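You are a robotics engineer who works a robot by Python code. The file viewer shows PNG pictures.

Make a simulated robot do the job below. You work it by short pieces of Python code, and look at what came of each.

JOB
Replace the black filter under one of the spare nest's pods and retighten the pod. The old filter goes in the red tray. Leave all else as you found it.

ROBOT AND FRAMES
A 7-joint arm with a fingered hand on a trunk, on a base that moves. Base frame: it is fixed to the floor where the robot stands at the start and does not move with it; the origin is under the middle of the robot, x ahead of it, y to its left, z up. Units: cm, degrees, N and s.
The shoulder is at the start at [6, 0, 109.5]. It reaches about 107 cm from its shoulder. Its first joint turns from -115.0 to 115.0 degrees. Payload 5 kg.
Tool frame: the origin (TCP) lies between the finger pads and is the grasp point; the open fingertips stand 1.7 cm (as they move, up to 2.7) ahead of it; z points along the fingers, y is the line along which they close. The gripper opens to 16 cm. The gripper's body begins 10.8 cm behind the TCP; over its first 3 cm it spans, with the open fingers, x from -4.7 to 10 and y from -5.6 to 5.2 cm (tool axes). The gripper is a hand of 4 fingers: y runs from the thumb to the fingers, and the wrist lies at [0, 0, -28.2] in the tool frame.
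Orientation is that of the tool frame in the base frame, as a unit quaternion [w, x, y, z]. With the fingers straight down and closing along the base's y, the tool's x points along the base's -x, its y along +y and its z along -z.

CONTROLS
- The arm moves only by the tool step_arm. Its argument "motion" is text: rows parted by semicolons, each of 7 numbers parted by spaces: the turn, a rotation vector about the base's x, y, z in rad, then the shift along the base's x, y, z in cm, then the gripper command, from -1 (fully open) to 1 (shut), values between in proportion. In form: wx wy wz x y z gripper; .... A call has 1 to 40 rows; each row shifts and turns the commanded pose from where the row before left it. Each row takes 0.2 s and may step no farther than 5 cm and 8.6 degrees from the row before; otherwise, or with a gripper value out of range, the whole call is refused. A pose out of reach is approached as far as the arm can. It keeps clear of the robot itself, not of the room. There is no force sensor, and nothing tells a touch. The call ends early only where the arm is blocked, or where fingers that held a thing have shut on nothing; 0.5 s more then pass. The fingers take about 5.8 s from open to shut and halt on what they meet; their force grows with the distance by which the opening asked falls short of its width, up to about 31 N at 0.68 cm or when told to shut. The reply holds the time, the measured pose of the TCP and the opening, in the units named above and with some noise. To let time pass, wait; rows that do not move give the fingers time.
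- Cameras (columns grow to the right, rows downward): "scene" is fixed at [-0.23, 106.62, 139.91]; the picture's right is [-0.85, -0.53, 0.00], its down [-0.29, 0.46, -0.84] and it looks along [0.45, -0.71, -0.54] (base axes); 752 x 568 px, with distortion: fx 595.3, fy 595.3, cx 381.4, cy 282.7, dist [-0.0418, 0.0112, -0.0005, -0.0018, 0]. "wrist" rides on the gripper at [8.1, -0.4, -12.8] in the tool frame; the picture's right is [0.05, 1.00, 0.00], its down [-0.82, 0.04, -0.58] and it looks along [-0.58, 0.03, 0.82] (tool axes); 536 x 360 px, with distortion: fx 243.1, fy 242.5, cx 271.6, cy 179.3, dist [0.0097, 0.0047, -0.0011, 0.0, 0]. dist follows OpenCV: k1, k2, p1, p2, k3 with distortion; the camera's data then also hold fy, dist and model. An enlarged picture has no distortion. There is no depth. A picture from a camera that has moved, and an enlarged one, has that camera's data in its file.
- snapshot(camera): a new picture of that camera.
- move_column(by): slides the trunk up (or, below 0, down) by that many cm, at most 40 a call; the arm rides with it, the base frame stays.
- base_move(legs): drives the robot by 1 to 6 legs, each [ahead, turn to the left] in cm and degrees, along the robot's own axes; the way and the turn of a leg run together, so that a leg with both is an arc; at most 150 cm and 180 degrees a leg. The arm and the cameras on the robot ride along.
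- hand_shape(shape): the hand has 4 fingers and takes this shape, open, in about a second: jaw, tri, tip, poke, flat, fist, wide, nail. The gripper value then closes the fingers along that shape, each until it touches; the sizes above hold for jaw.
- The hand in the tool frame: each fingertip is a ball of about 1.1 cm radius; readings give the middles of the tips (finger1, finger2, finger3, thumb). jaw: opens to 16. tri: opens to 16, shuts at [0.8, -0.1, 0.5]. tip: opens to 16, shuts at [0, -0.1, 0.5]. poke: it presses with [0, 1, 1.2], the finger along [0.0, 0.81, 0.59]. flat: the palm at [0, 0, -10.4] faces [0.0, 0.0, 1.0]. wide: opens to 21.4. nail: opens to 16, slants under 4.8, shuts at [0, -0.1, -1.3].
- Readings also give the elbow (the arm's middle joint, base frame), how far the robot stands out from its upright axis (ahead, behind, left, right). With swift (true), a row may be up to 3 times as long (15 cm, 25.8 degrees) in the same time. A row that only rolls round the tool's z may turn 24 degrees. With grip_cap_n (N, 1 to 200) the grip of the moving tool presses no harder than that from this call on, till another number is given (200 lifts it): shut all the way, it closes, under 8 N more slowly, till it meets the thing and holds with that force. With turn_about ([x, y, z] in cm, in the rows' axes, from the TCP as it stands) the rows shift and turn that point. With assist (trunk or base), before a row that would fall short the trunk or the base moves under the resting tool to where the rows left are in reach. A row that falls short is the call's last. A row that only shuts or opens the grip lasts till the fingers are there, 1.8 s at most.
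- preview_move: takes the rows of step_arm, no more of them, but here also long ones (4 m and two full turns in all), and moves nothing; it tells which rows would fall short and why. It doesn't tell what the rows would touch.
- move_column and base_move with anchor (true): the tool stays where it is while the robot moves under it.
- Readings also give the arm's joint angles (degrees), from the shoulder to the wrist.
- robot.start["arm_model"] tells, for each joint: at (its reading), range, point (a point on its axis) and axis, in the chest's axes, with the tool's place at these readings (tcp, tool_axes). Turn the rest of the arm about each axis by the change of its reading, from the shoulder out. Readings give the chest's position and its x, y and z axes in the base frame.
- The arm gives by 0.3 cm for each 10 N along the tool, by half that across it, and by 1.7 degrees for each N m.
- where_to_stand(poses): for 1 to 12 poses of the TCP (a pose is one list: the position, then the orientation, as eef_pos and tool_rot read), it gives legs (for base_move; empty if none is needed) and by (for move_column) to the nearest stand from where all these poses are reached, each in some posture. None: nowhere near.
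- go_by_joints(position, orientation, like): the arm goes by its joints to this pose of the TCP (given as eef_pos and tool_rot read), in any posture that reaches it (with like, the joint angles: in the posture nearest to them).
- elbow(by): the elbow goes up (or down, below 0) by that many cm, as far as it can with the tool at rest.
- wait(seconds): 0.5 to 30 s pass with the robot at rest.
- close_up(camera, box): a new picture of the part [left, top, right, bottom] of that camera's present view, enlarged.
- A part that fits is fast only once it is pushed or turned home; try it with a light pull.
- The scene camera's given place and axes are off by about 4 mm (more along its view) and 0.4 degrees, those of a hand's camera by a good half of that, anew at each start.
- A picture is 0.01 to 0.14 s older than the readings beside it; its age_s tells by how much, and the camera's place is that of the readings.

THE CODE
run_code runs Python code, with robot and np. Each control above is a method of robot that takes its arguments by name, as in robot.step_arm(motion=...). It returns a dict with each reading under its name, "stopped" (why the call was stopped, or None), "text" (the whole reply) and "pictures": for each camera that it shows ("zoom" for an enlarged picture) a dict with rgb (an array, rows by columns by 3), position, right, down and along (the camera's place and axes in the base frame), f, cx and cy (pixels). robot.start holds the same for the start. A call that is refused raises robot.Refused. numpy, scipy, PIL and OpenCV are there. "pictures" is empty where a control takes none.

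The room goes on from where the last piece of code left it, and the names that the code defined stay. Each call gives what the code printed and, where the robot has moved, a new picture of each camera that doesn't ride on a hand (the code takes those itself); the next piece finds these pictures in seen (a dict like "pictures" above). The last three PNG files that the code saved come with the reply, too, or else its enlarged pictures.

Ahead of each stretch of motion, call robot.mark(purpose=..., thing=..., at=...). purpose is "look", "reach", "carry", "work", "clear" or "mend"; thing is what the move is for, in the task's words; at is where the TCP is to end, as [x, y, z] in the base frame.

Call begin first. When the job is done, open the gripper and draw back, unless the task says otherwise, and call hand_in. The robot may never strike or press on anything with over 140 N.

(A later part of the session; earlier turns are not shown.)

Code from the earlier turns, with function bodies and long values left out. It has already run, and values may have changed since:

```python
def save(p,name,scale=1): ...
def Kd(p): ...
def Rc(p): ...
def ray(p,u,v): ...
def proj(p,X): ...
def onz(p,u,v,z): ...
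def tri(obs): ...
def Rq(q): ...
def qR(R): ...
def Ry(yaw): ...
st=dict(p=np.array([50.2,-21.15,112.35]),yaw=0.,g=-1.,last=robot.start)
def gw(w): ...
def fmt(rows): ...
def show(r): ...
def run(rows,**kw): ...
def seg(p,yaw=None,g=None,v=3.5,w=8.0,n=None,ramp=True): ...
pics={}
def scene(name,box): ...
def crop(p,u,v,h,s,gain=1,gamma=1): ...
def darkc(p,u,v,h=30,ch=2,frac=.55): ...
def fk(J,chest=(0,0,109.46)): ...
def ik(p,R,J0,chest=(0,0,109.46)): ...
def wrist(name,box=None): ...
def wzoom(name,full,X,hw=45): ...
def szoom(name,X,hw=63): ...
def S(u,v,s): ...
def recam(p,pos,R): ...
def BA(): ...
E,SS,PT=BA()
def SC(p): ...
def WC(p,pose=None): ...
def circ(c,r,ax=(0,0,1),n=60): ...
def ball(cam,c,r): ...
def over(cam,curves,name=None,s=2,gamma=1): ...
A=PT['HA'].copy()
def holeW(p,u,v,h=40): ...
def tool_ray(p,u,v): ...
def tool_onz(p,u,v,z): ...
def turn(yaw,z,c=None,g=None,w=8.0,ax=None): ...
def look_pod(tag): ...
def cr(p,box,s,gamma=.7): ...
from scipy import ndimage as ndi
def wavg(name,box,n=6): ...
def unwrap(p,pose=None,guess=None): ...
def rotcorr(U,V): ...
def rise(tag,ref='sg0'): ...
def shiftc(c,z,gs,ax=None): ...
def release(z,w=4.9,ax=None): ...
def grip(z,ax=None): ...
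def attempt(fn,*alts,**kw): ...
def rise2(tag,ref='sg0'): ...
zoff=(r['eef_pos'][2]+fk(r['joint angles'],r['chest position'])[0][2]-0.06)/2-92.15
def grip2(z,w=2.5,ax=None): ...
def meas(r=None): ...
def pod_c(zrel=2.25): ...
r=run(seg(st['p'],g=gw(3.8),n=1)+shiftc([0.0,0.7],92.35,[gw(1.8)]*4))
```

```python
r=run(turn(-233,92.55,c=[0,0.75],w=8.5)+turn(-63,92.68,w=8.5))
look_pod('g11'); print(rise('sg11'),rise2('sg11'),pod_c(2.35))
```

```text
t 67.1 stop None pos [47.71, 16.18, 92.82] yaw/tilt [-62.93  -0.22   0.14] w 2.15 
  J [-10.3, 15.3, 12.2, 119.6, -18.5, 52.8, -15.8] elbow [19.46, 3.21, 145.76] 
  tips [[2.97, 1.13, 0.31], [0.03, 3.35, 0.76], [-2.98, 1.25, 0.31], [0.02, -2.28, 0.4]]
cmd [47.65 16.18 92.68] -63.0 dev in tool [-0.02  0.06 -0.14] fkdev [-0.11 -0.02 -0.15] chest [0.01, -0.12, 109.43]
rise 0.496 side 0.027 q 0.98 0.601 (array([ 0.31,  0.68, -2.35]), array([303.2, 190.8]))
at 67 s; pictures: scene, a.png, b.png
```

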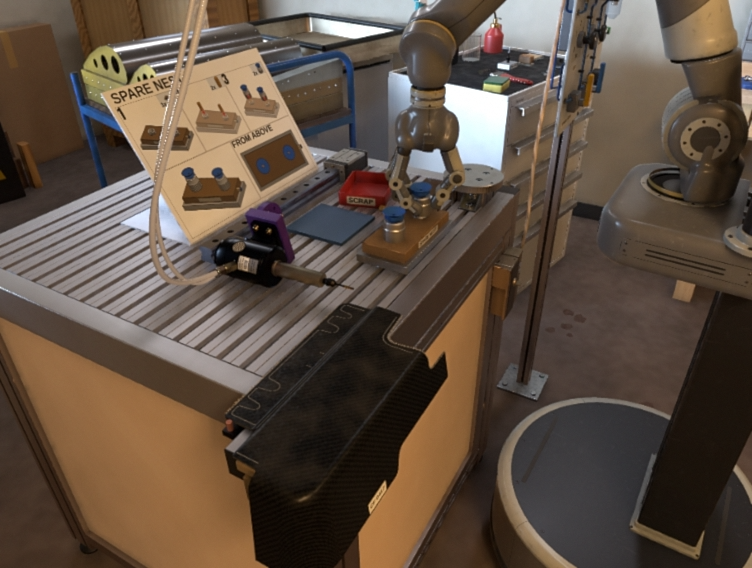

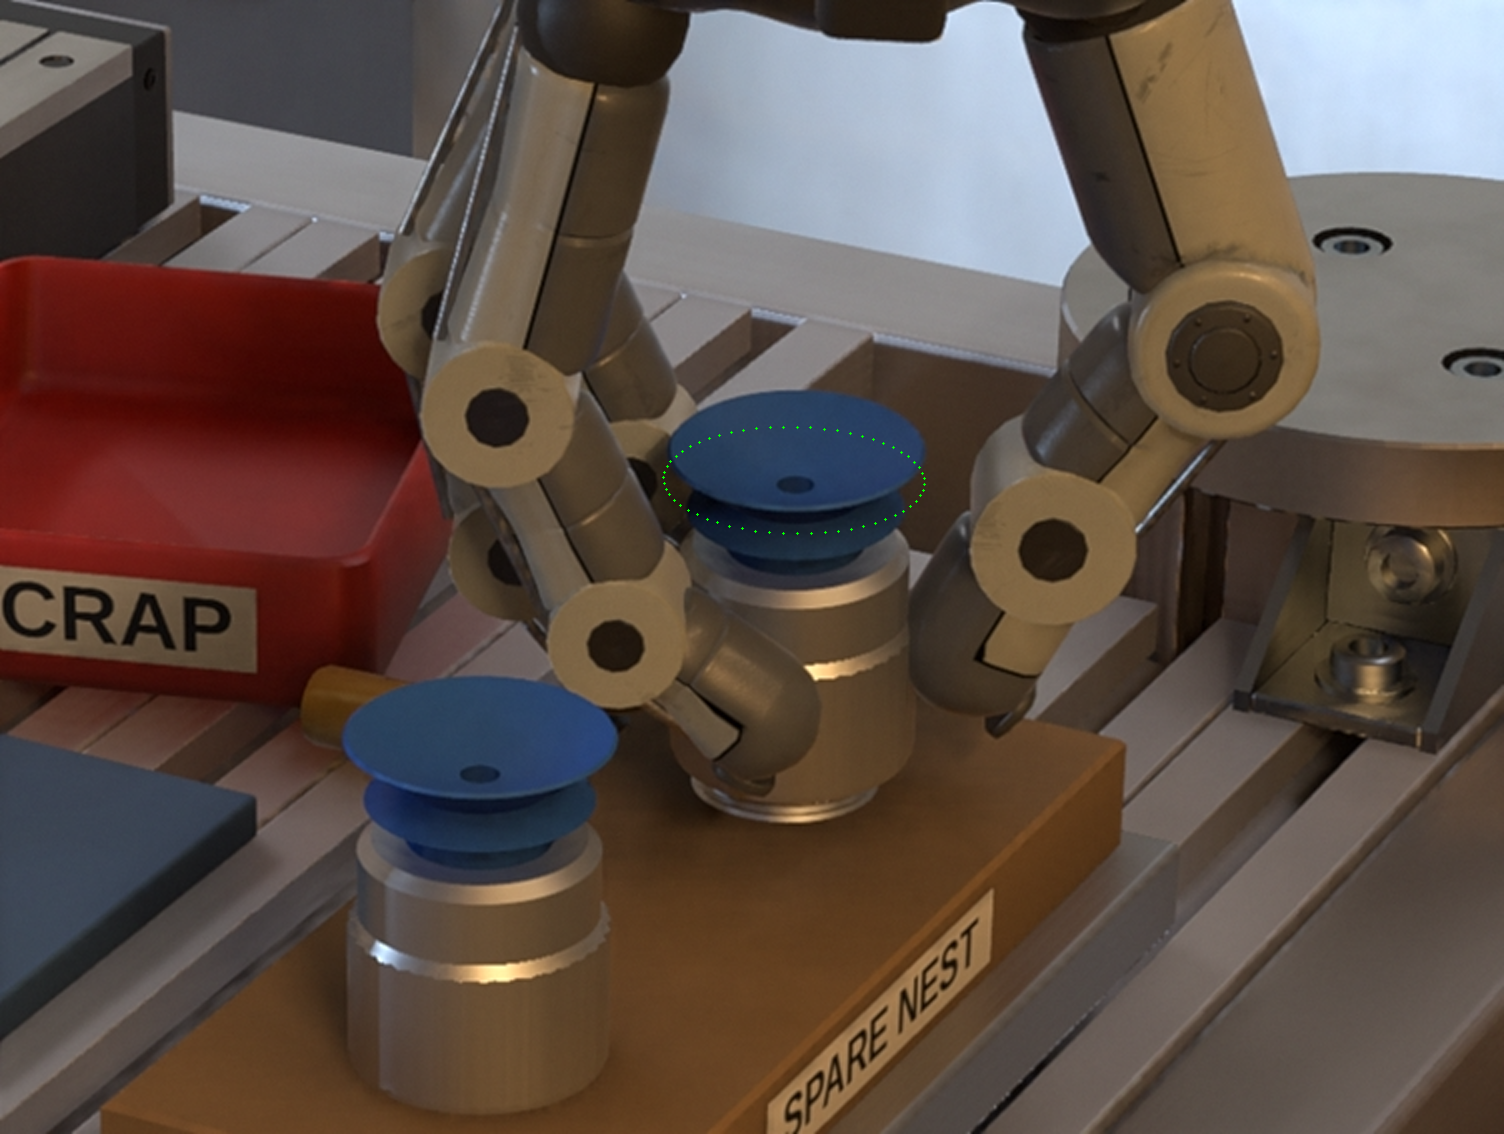

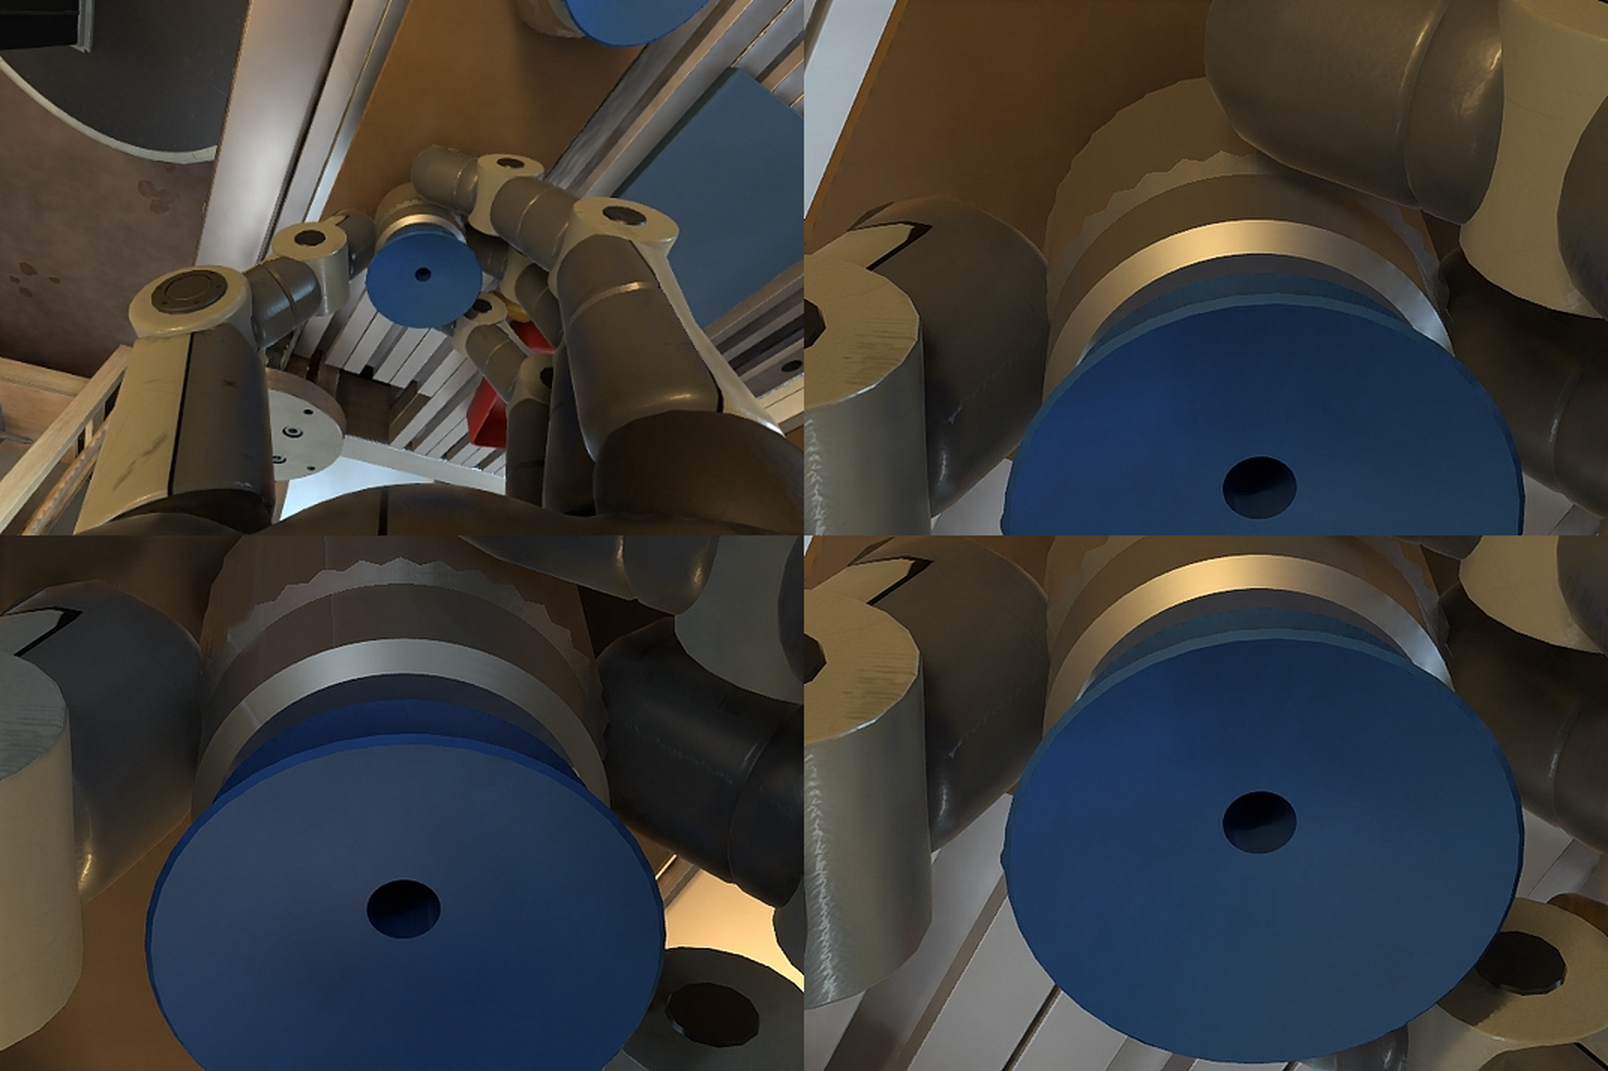

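```python
MAT=np.array([64.3,24.0])
robot.mark(purpose='carry',thing='pod',at=[64.3,24.0,89.2])
p=st['p'].copy()
r=run(seg(p+[0,0,1.2],n=3)+seg(p+[0,0,5.0],n=4))
look_pod('g12'); print(pod_c(2.15))
```

```text
t 68.9 stop None pos [47.67, 16.34, 97.76] yaw/tilt [-63.09  -0.06   0.1 ] w 2.17 
  J [-9.8, 10.8, 12.5, 117.0, -19.3, 61.3, -19.5] elbow [16.64, 2.64, 146.7] 
  tips [[3.05, 1.2, 0.43], [-0.08, 3.21, 0.79], [-2.98, 1.25, 0.31], [-0.05, -2.42, 0.43]]
cmd [47.65 16.18 97.68] -63.0 dev in tool [ 0.14  0.09 -0.08] fkdev [-0.03 -0.14 -0.06] chest [-0.01, -0.11, 109.43]
(array([ 0.02,  0.52, -2.15]), array([287.6, 199.5]))
at 69 s; pictures: scene, a.png, b.png
```

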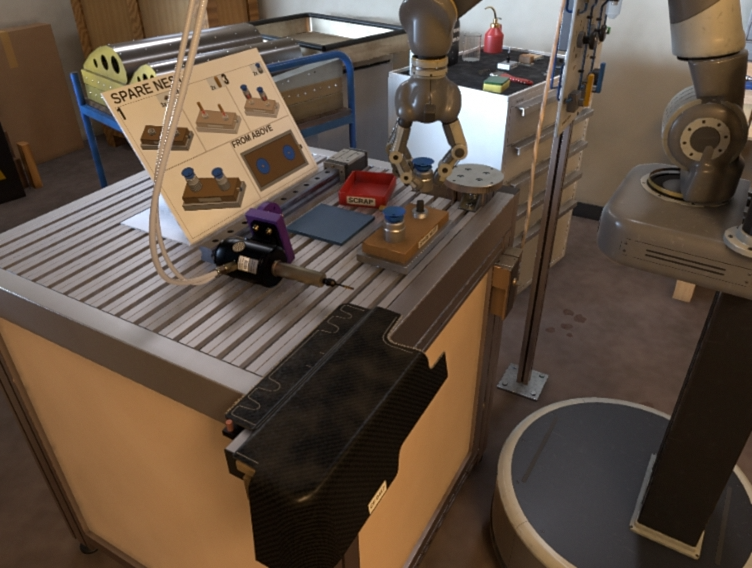

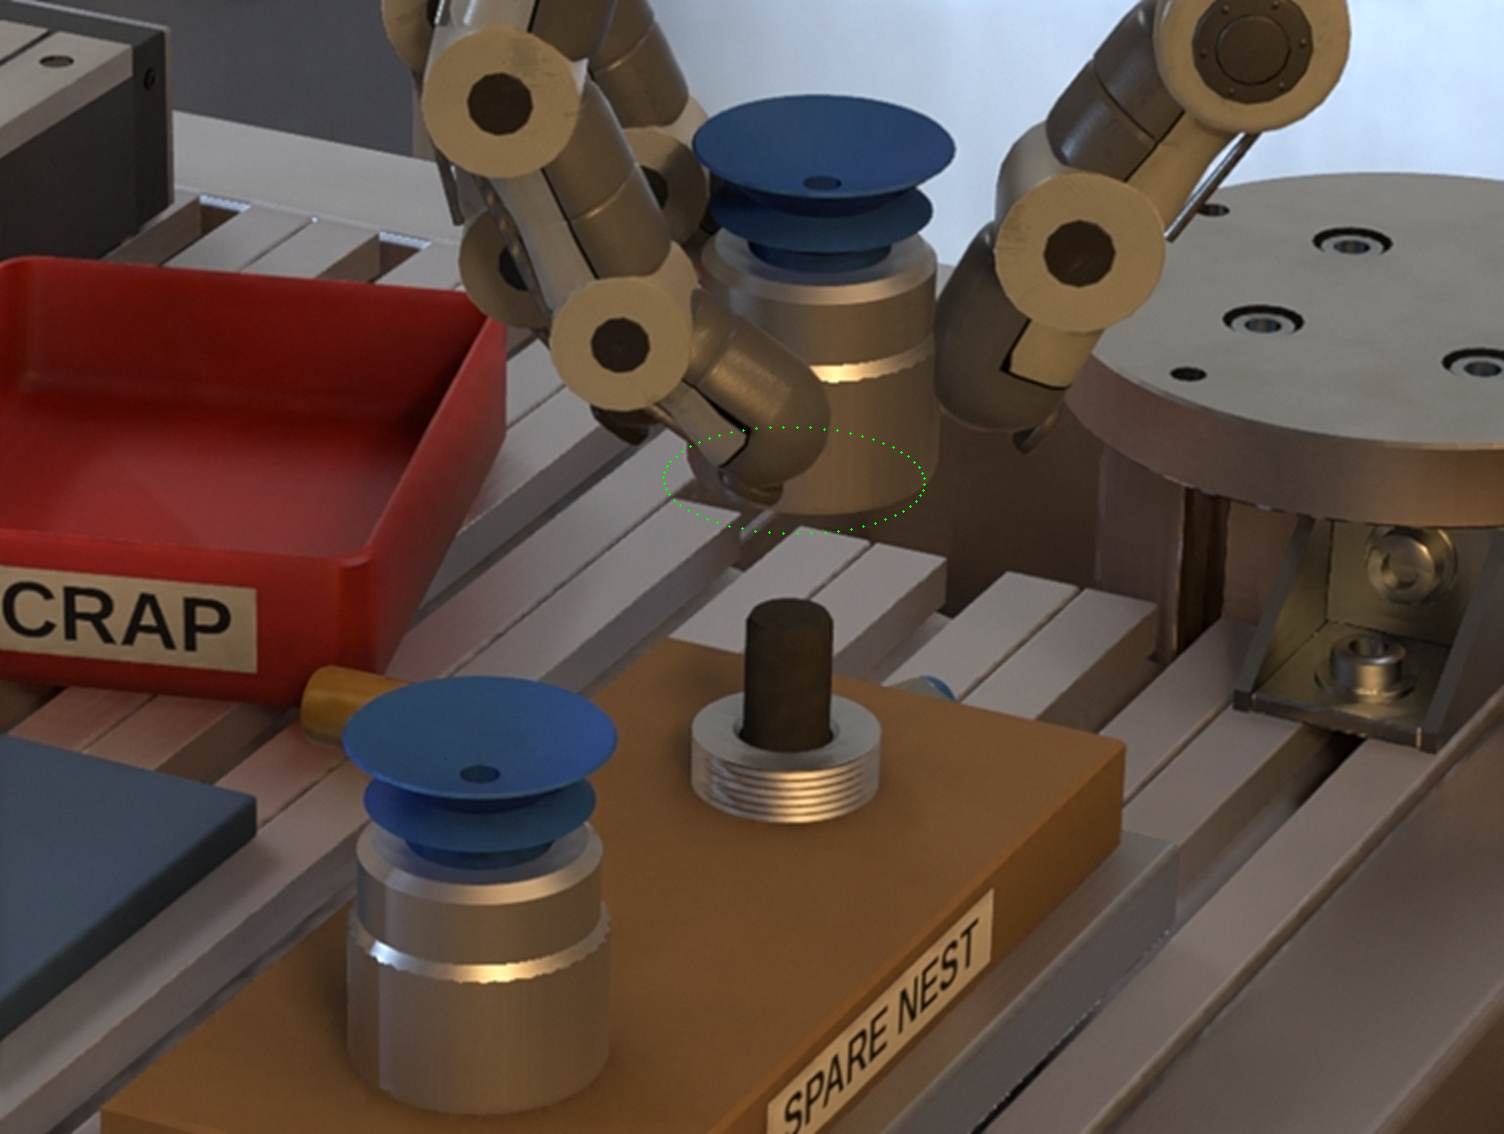

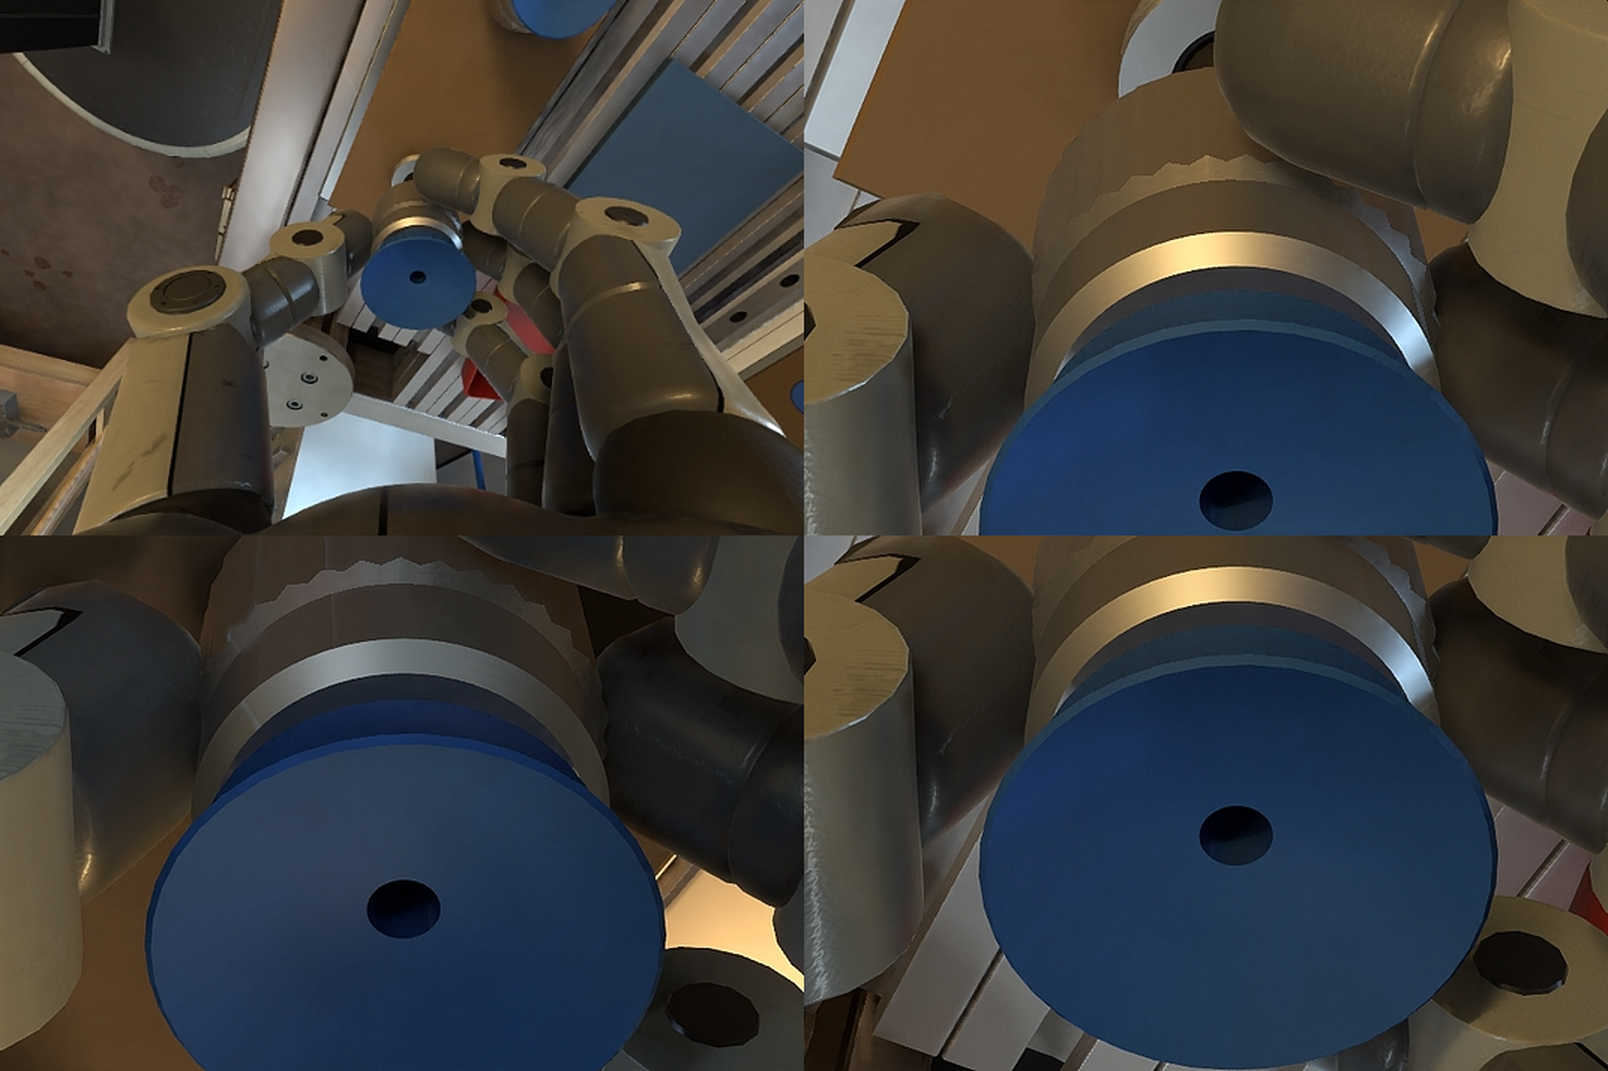

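```python
H=pics['tmpH']; X,res_=tri([(WC(H,(meas(),Ry(st['yaw']))),287.6,199.5),(SC(pics['sg12']),*S(822,183,2))]); print(X,res_,X[2]-meas()[2])
drop=meas()[2]-(X[2]-4.6); print('bottom below TCP',drop)
ZM=86.72
st['c']=np.array([0,0.55]); yaw=-110
tgt=np.r_[MAT,0]-Ry(yaw).apply([0,.55,0])
rows=seg([51,17.8,98],-70,n=2)+seg([60,22,96.5],-95,n=3)+seg([tgt[0]-.6,tgt[1]-.3,93.5],-106,n=2)+seg([*tgt[:2],ZM+drop+1.2],yaw,n=2)+seg([*tgt[:2],ZM+drop+0.3],n=2)+seg([*tgt[:2],ZM+drop-0.12],n=2)
r=run(rows); print(meas()-st['p'],pod_c(2.3))
save(szoom('sm0',[*MAT,90]),'a.png',2); save(wrist('m0'),'b.png',2)
save(szoom('stud0',[*A[:2],91.3],30),'c.png',1.5)
```

```text
[48.   16.52 99.97] [0.02, 0.02] 2.2423701765442843
bottom below TCP 2.35762982345571
t 71.8 stop None pos [63.81, 24.21, 89.01] yaw/tilt [-110.04    0.04    0.25] w 2.18 
  J [-19.2, 40.3, 5.1, 84.5, -21.4, 64.7, 27.7] elbow [32.24, 9.56, 136.5] 
  tips [[3.05, 1.2, 0.43], [0.06, 3.05, 0.81], [-2.99, 1.25, 0.47], [-0.05, -2.42, 0.43]]
[ 0.   -0.03  0.09] (array([ 0.09,  0.46, -2.3 ]), array([283.7, 201.6]))
at 72 s; pictures: scene, a.png, b.png, c.png
```

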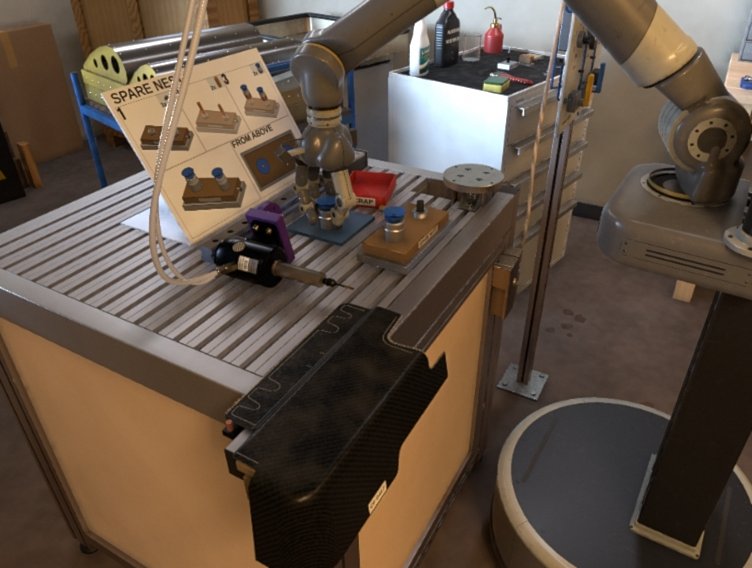

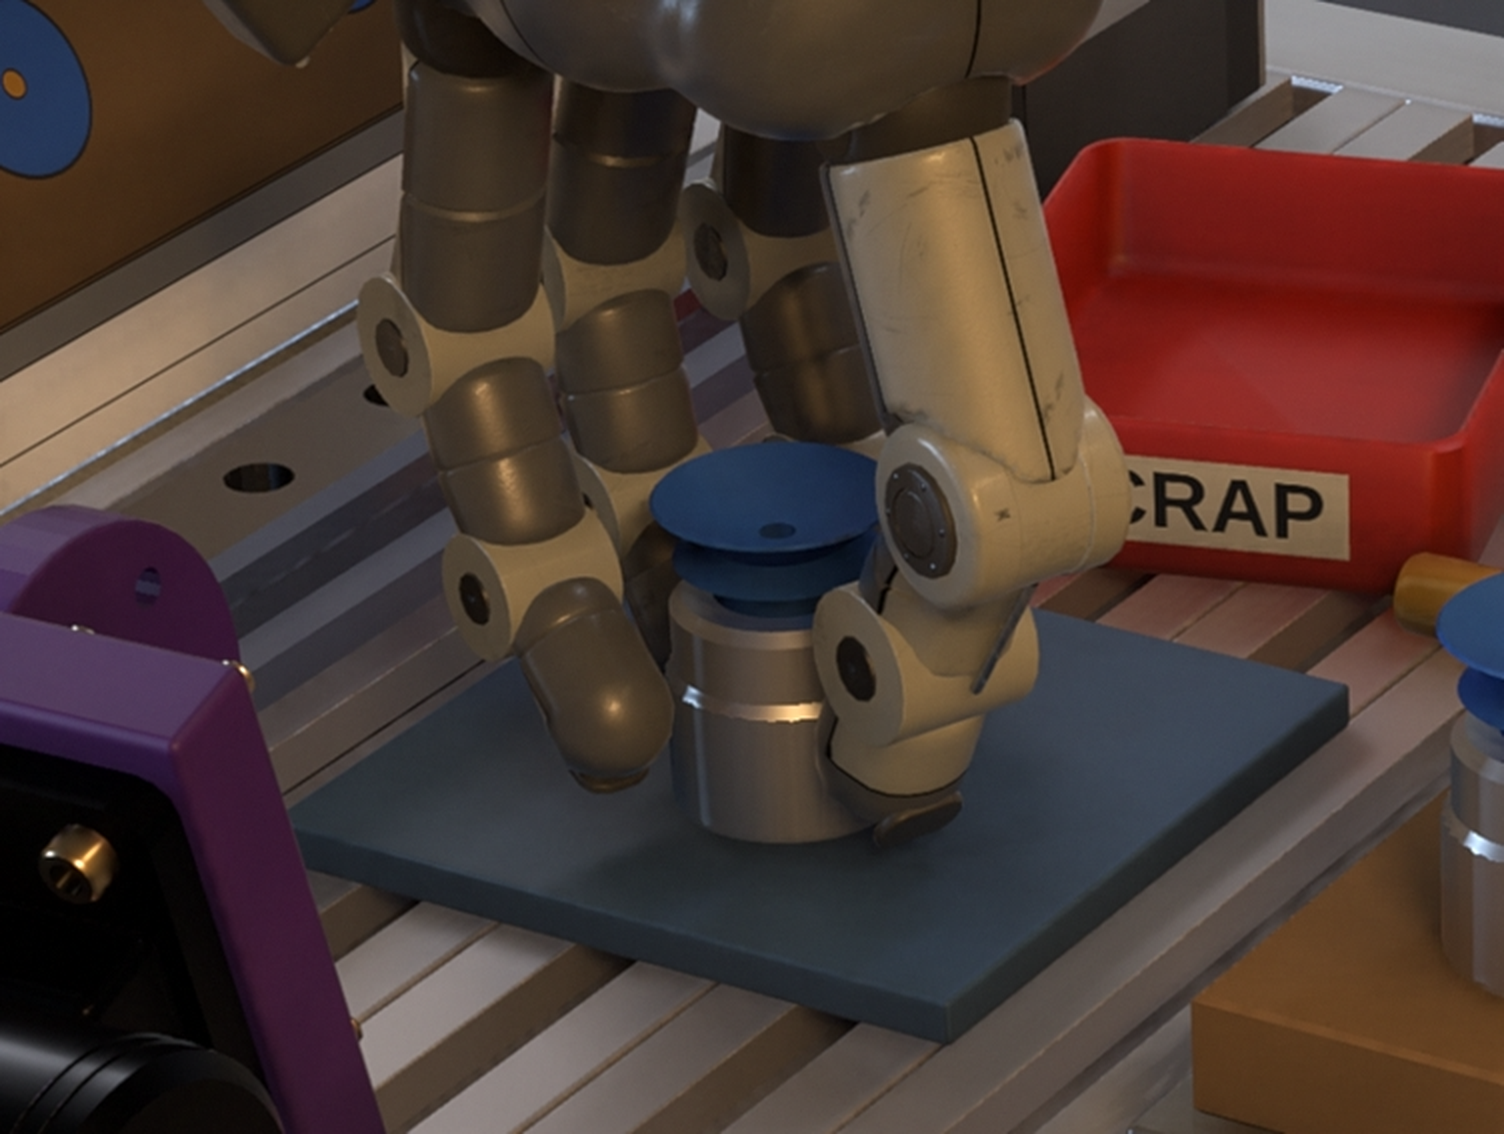

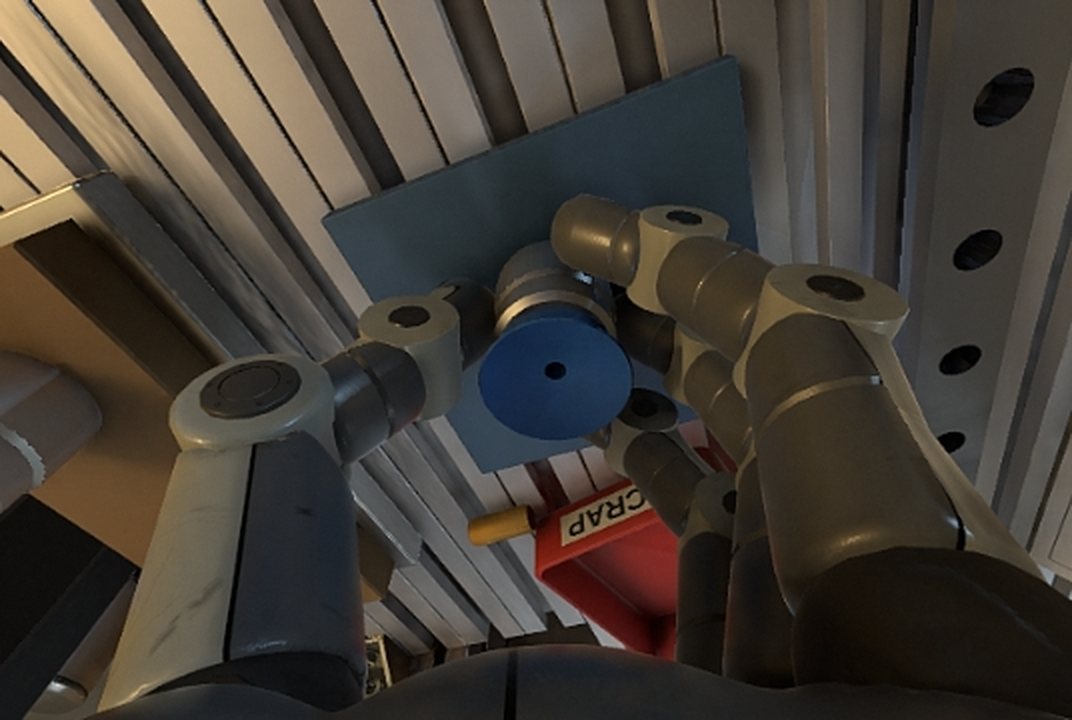

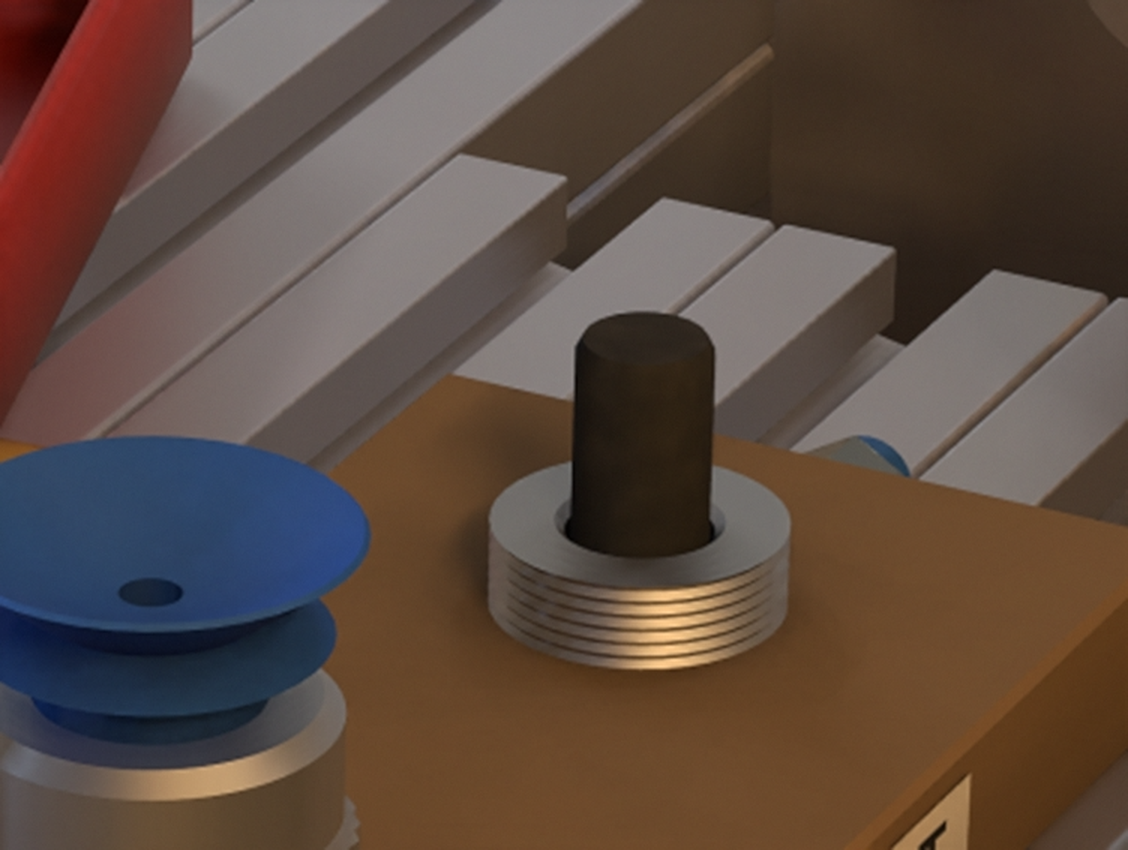

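```python
X,res_=tri([(WC(pics['tmpH'],(meas(),Ry(st['yaw']))),283.7,201.6),(SC(pics['sm0']),*S(778,531,2))]); print('hole',X,res_)
assert X[2]<91.55
wzoom('m0F',pics['m0'],[58,12.3,86.8],40)
robot.mark(purpose='clear',thing='pod',at=[64.3,24,96.5])
z=st['p'][2]
r=run(shiftc([0,0],z,[gw(2.8),gw(3.4),gw(4.0)],ax=MAT)+seg(st['p'],g=gw(5.4),n=1)+seg([*MAT,96.5],g=gw(7.5),n=4))
F=wrist('m1'); wzoom('m1P',F,[*MAT,91.3]); wzoom('m1F',F,[58,12.3,86.8],40); szoom('sm1',[*MAT,90])
robot.mark(purpose='reach',thing='black filter',at=[48.32,16.52,92.8])
r=robot.hand_shape(shape='tip'); st['last']=r; show(r); st['g']=-1.
save(szoom('sm2',[*MAT,98],100),'a.png',1.5); save(pics['m0F'],'b.png',2); save(F,'c.png',2)
```

```text
hole [64.29 24.18 91.4 ] [0.05, 0.05]
t 74.1 stop None pos [64.27, 24.03, 96.69] yaw/tilt [-110.04   -0.22    0.29] w 7.39 
  J [-19.2, 35.9, 4.7, 80.1, -23.9, 75.3, 23.2] elbow [30.35, 8.95, 138.48] 
  tips [[2.99, 4.83, 0.58], [-0.01, 4.81, 0.66], [-2.96, 4.81, 0.63], [-0.02, -4.87, 0.41]]
t 75.0 stop None pos [64.27, 24.05, 96.64] yaw/tilt [-110.2     0.04    0.25] w 15.98 
  J [-19.2, 36.0, 4.7, 80.1, -24.0, 75.4, 23.2] elbow [30.31, 8.88, 138.13] 
  tips [[2.98, 11.83, -0.89], [-0.02, 9.08, 0.71], [-3.01, 11.99, -1.01], [0.03, -8.99, 0.57]]
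at 75 s; pictures: scene, a.png, b.png, c.png
```

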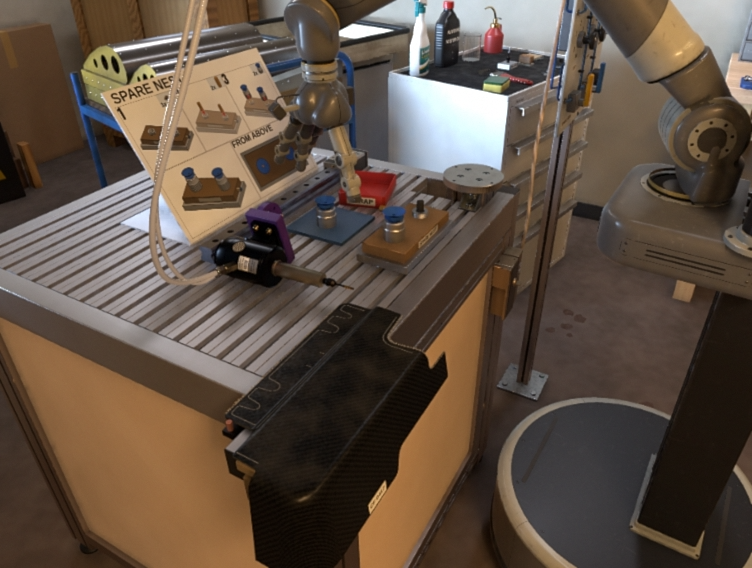

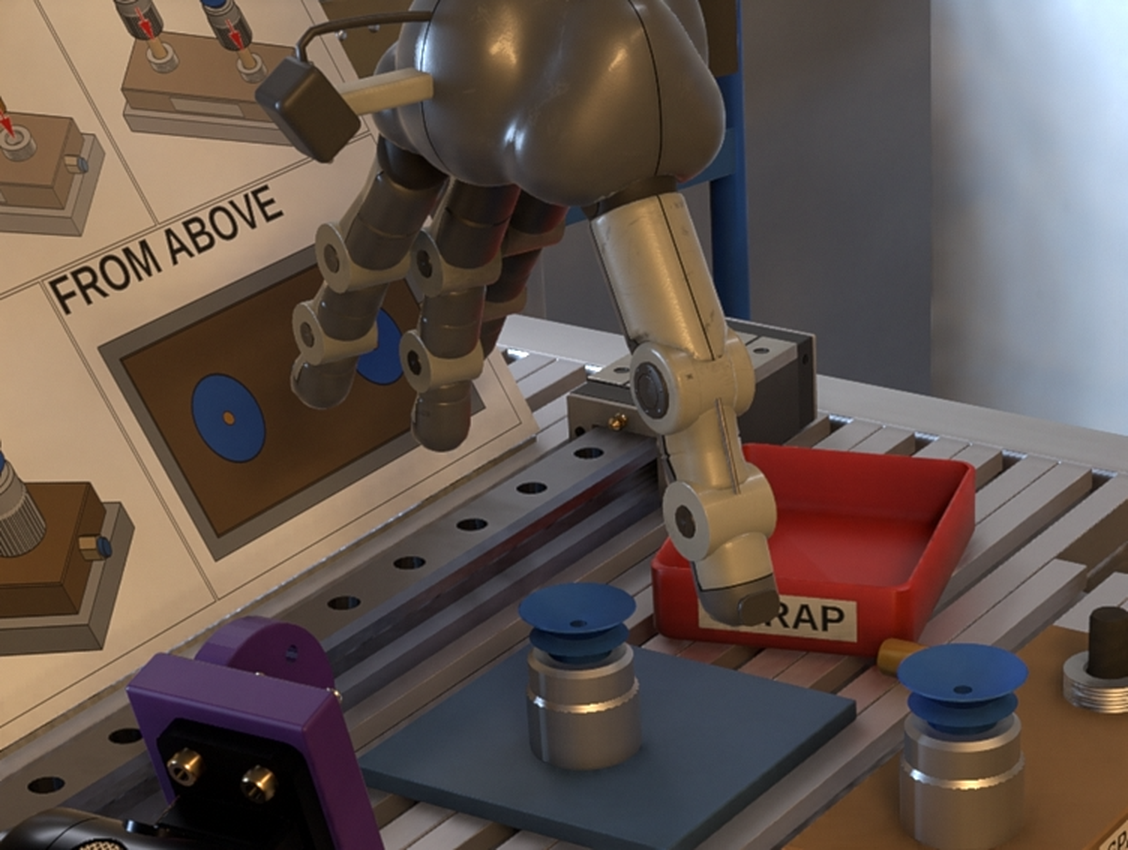

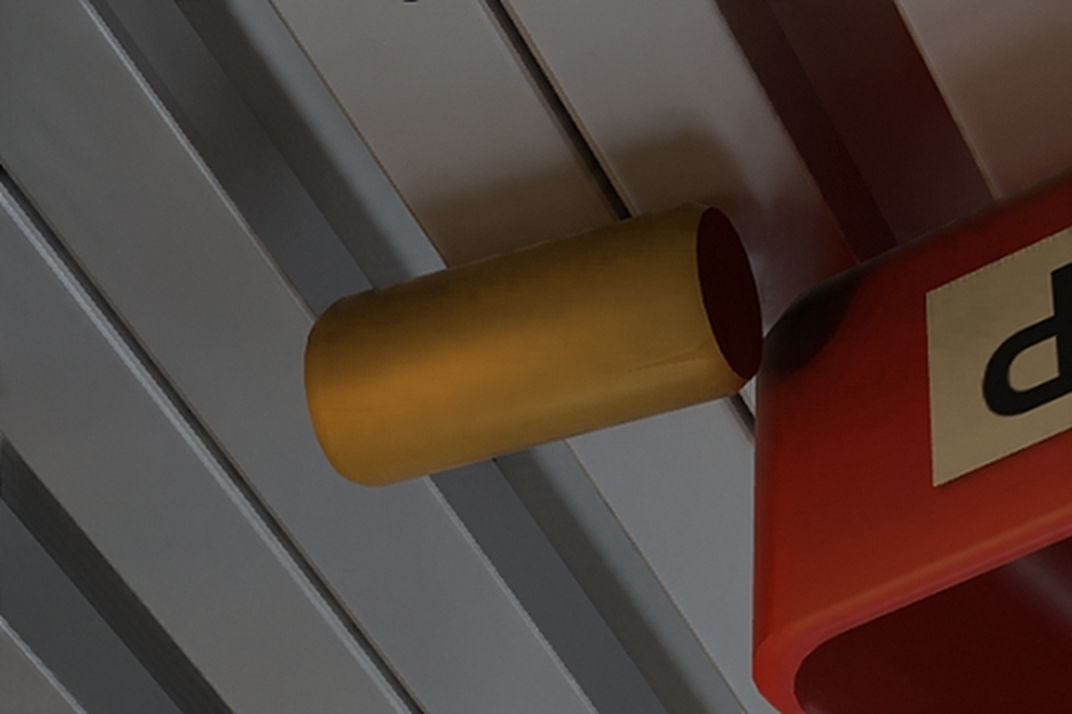

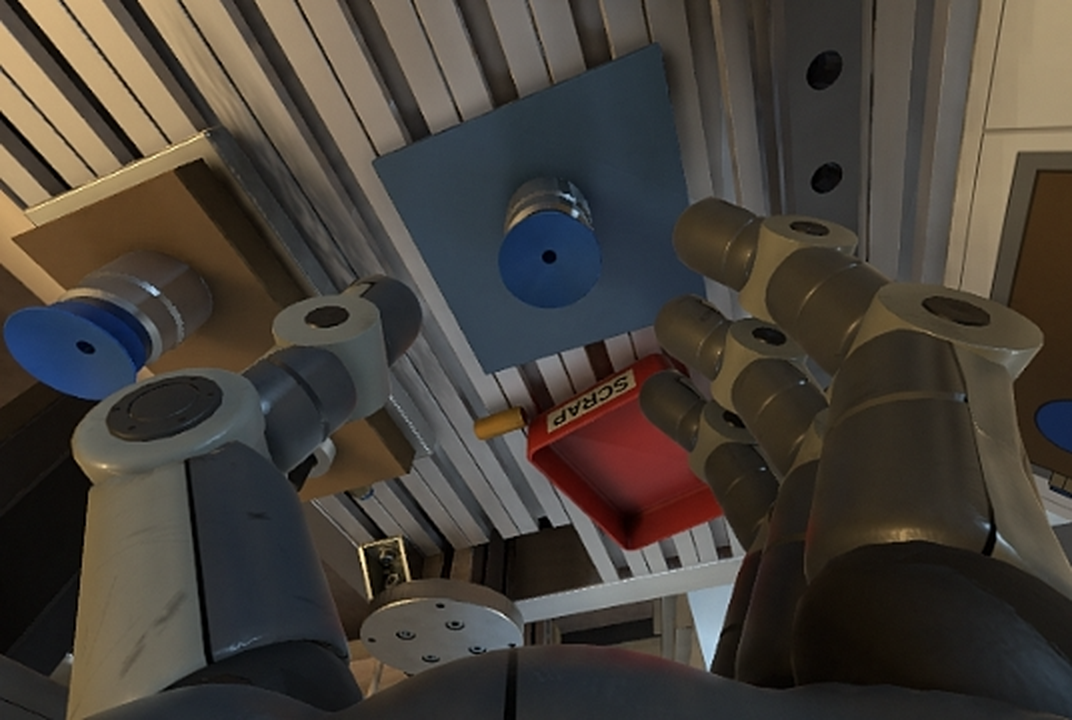

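```python
def zonaxis(cam,uv,ax):
    o,d=ray(cam,*uv); t=(np.array(ax[:2])-o[:2])@d[:2]/(d[:2]@d[:2]); return o+t*d
c=SC(pics['stud0'])
print('filter top',zonaxis(c,S(646,336,1.5),A),'stud top',zonaxis(c,S(640,522,1.5),A))
r=run(seg([55,19.6,97.2],-150,gw(9.3),n=13)+seg([48.32,16.52,95.6],-178,gw(3.9),n=10))
F=wrist('o0'); Z=wzoom('o0A',F,[*A[:2],91.5]); wzoom('o0F',F,[58,12.3,86.8],45)
print(meas()-st['p'])
c=WC(Z); over(c,[circ([*A[:2],90.62],1.46),circ([*A[:2],92.6],.6)],'a.png')
save(F,'b.png',2); save(szoom('so0',[*A[:2],96],80),'c.png',1.5)
```

```text
filter top [48.3  16.51 92.71] stud top [48.31 16.51 90.67]
t 80.1 stop None pos [48.27, 16.51, 95.71] yaw/tilt [-178.4    -0.23    0.12] w 4.15 
  J [-28.7, 13.2, -8.1, 117.2, -12.9, 57.8, 92.1] elbow [17.3, 5.63, 146.03] 
  tips [[2.93, 12.54, -1.51], [0.03, 2.85, 0.48], [-3.11, 12.21, -1.24], [0.03, -3.45, 0.46]]
[-0.11 -0.04  0.05]
at 80 s; pictures: scene, a.png, b.png, c.png
```

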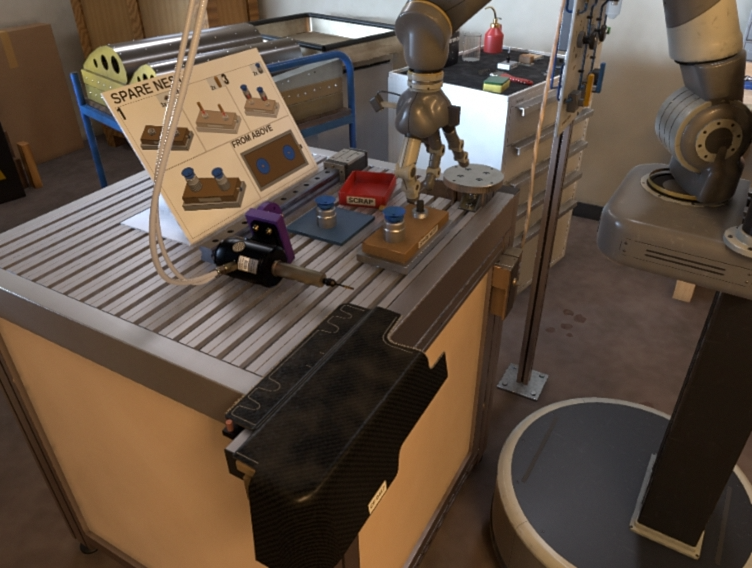

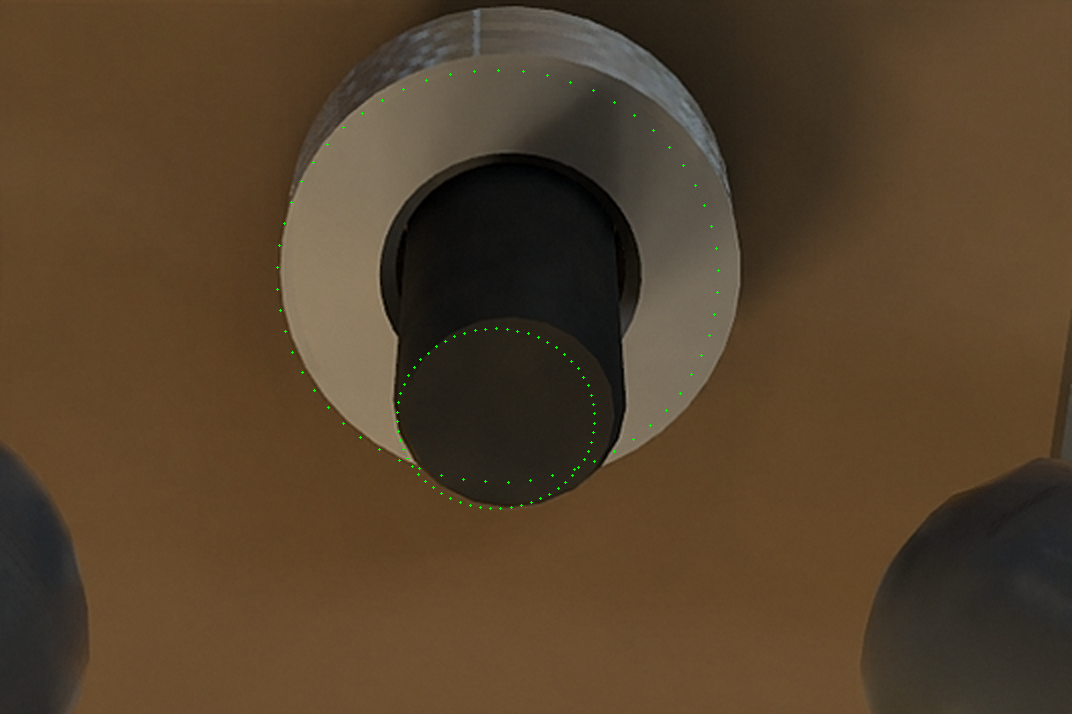

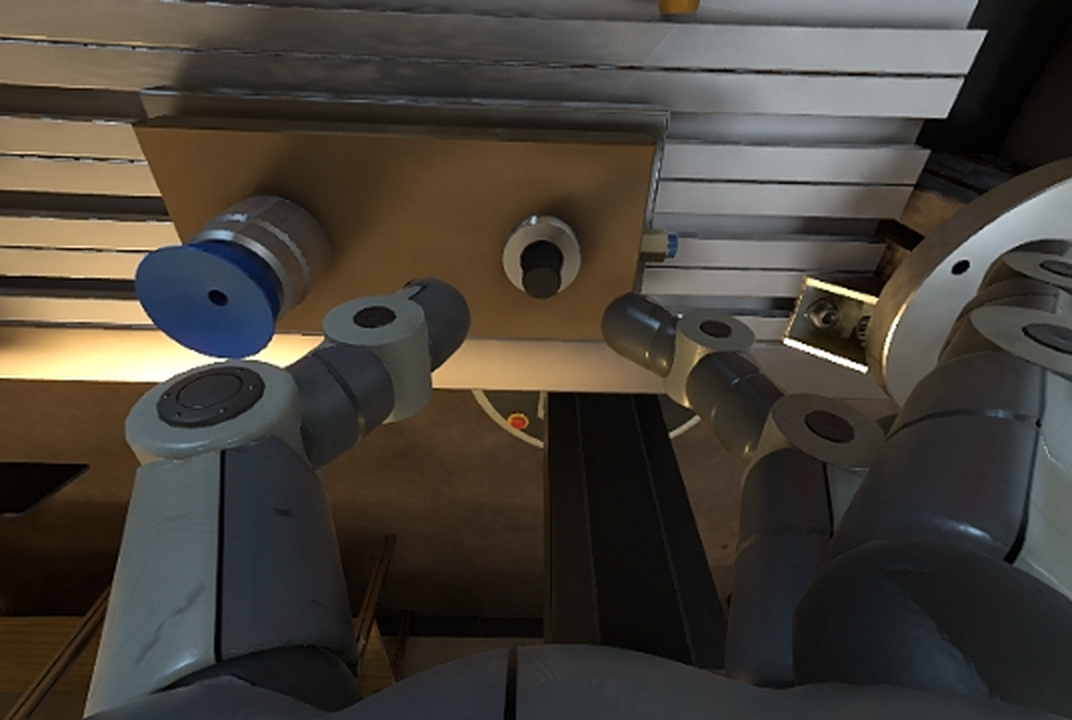

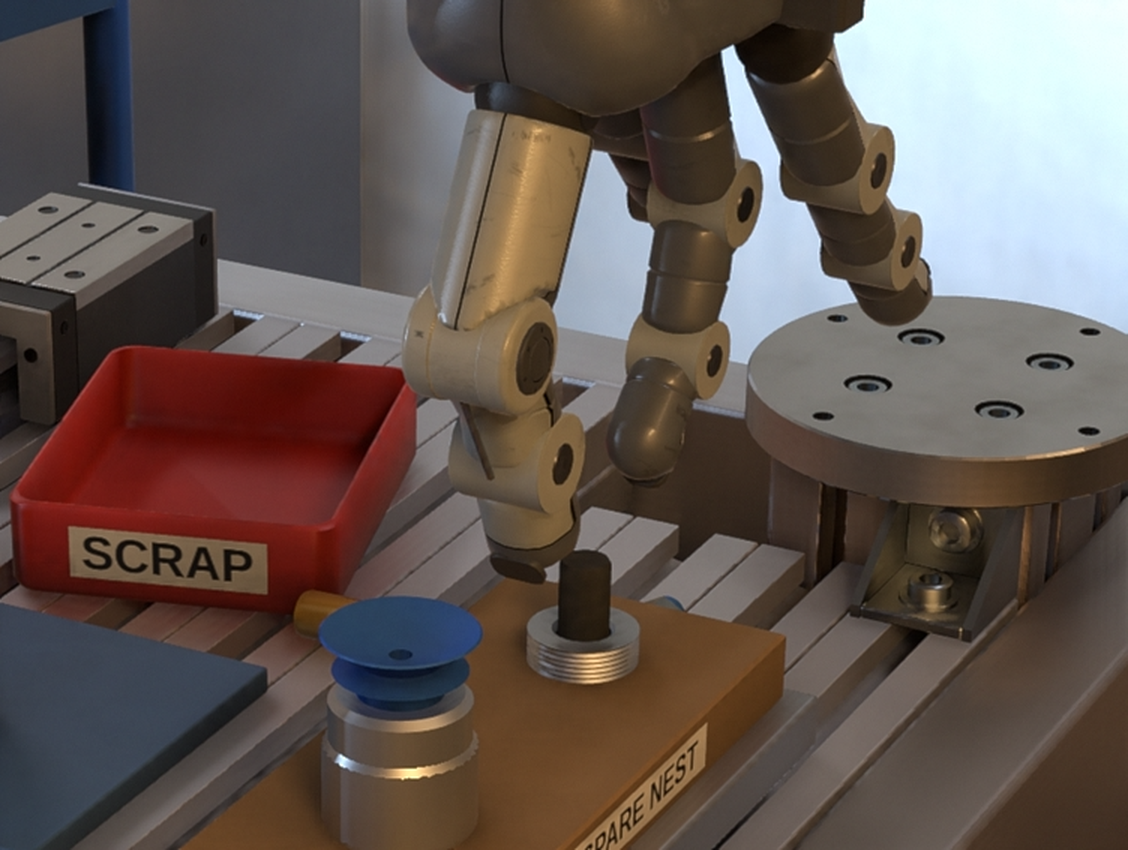

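```python
P=np.array([48.39,16.32,92.55])
r=run(seg(P,g=gw(2.4),n=4)+seg(P,g=1,n=1)+seg(P,n=1),grip_cap_n=12)
print(meas()-st['p'])
F=wrist('o1'); Z=wzoom('o1A',F,[*A[:2],91.8]); save(Z,'a.png',2)
robot.mark(purpose='carry',thing='black filter',at=[66,7.5,90.5])
r=run(seg(P+[0,0,1.6],n=4)+seg(P+[0,0,3.6],n=2))
print(meas()-st['p'])
F=wrist('o2'); Z=wzoom('o2A',F,[*A[:2],94.5]); save(Z,'b.png',2); save(szoom('so2',[*A[:2],93],50),'c.png',1.5)
```

```text
t 83.0 stop None pos [48.4, 16.27, 92.55] yaw/tilt [-178.17   -0.11    0.12] w 1.07 
  J [-28.2, 16.1, -8.0, 118.6, -10.7, 52.8, 92.5] elbow [19.26, 6.53, 145.36] 
  tips [[3.04, 10.59, -0.1], [0.0, 1.31, 0.52], [-3.02, 10.78, -0.18], [0.04, -1.81, 0.4]]
[-0.05 -0.08 -0.  ]
t 84.7 stop None pos [48.2, 16.28, 96.3] yaw/tilt [-178.17   -0.23    0.12] w 1.06 
  J [-28.5, 12.8, -8.3, 116.8, -13.3, 58.9, 91.4] elbow [17.17, 5.43, 146.32] 
  tips [[2.96, 9.44, 0.42], [0.0, 1.31, 0.52], [-3.0, 10.8, -0.12], [0.04, -1.81, 0.4]]
[-0.16 -0.1   0.06]
at 85 s; pictures: scene, a.png, b.png, c.png
```

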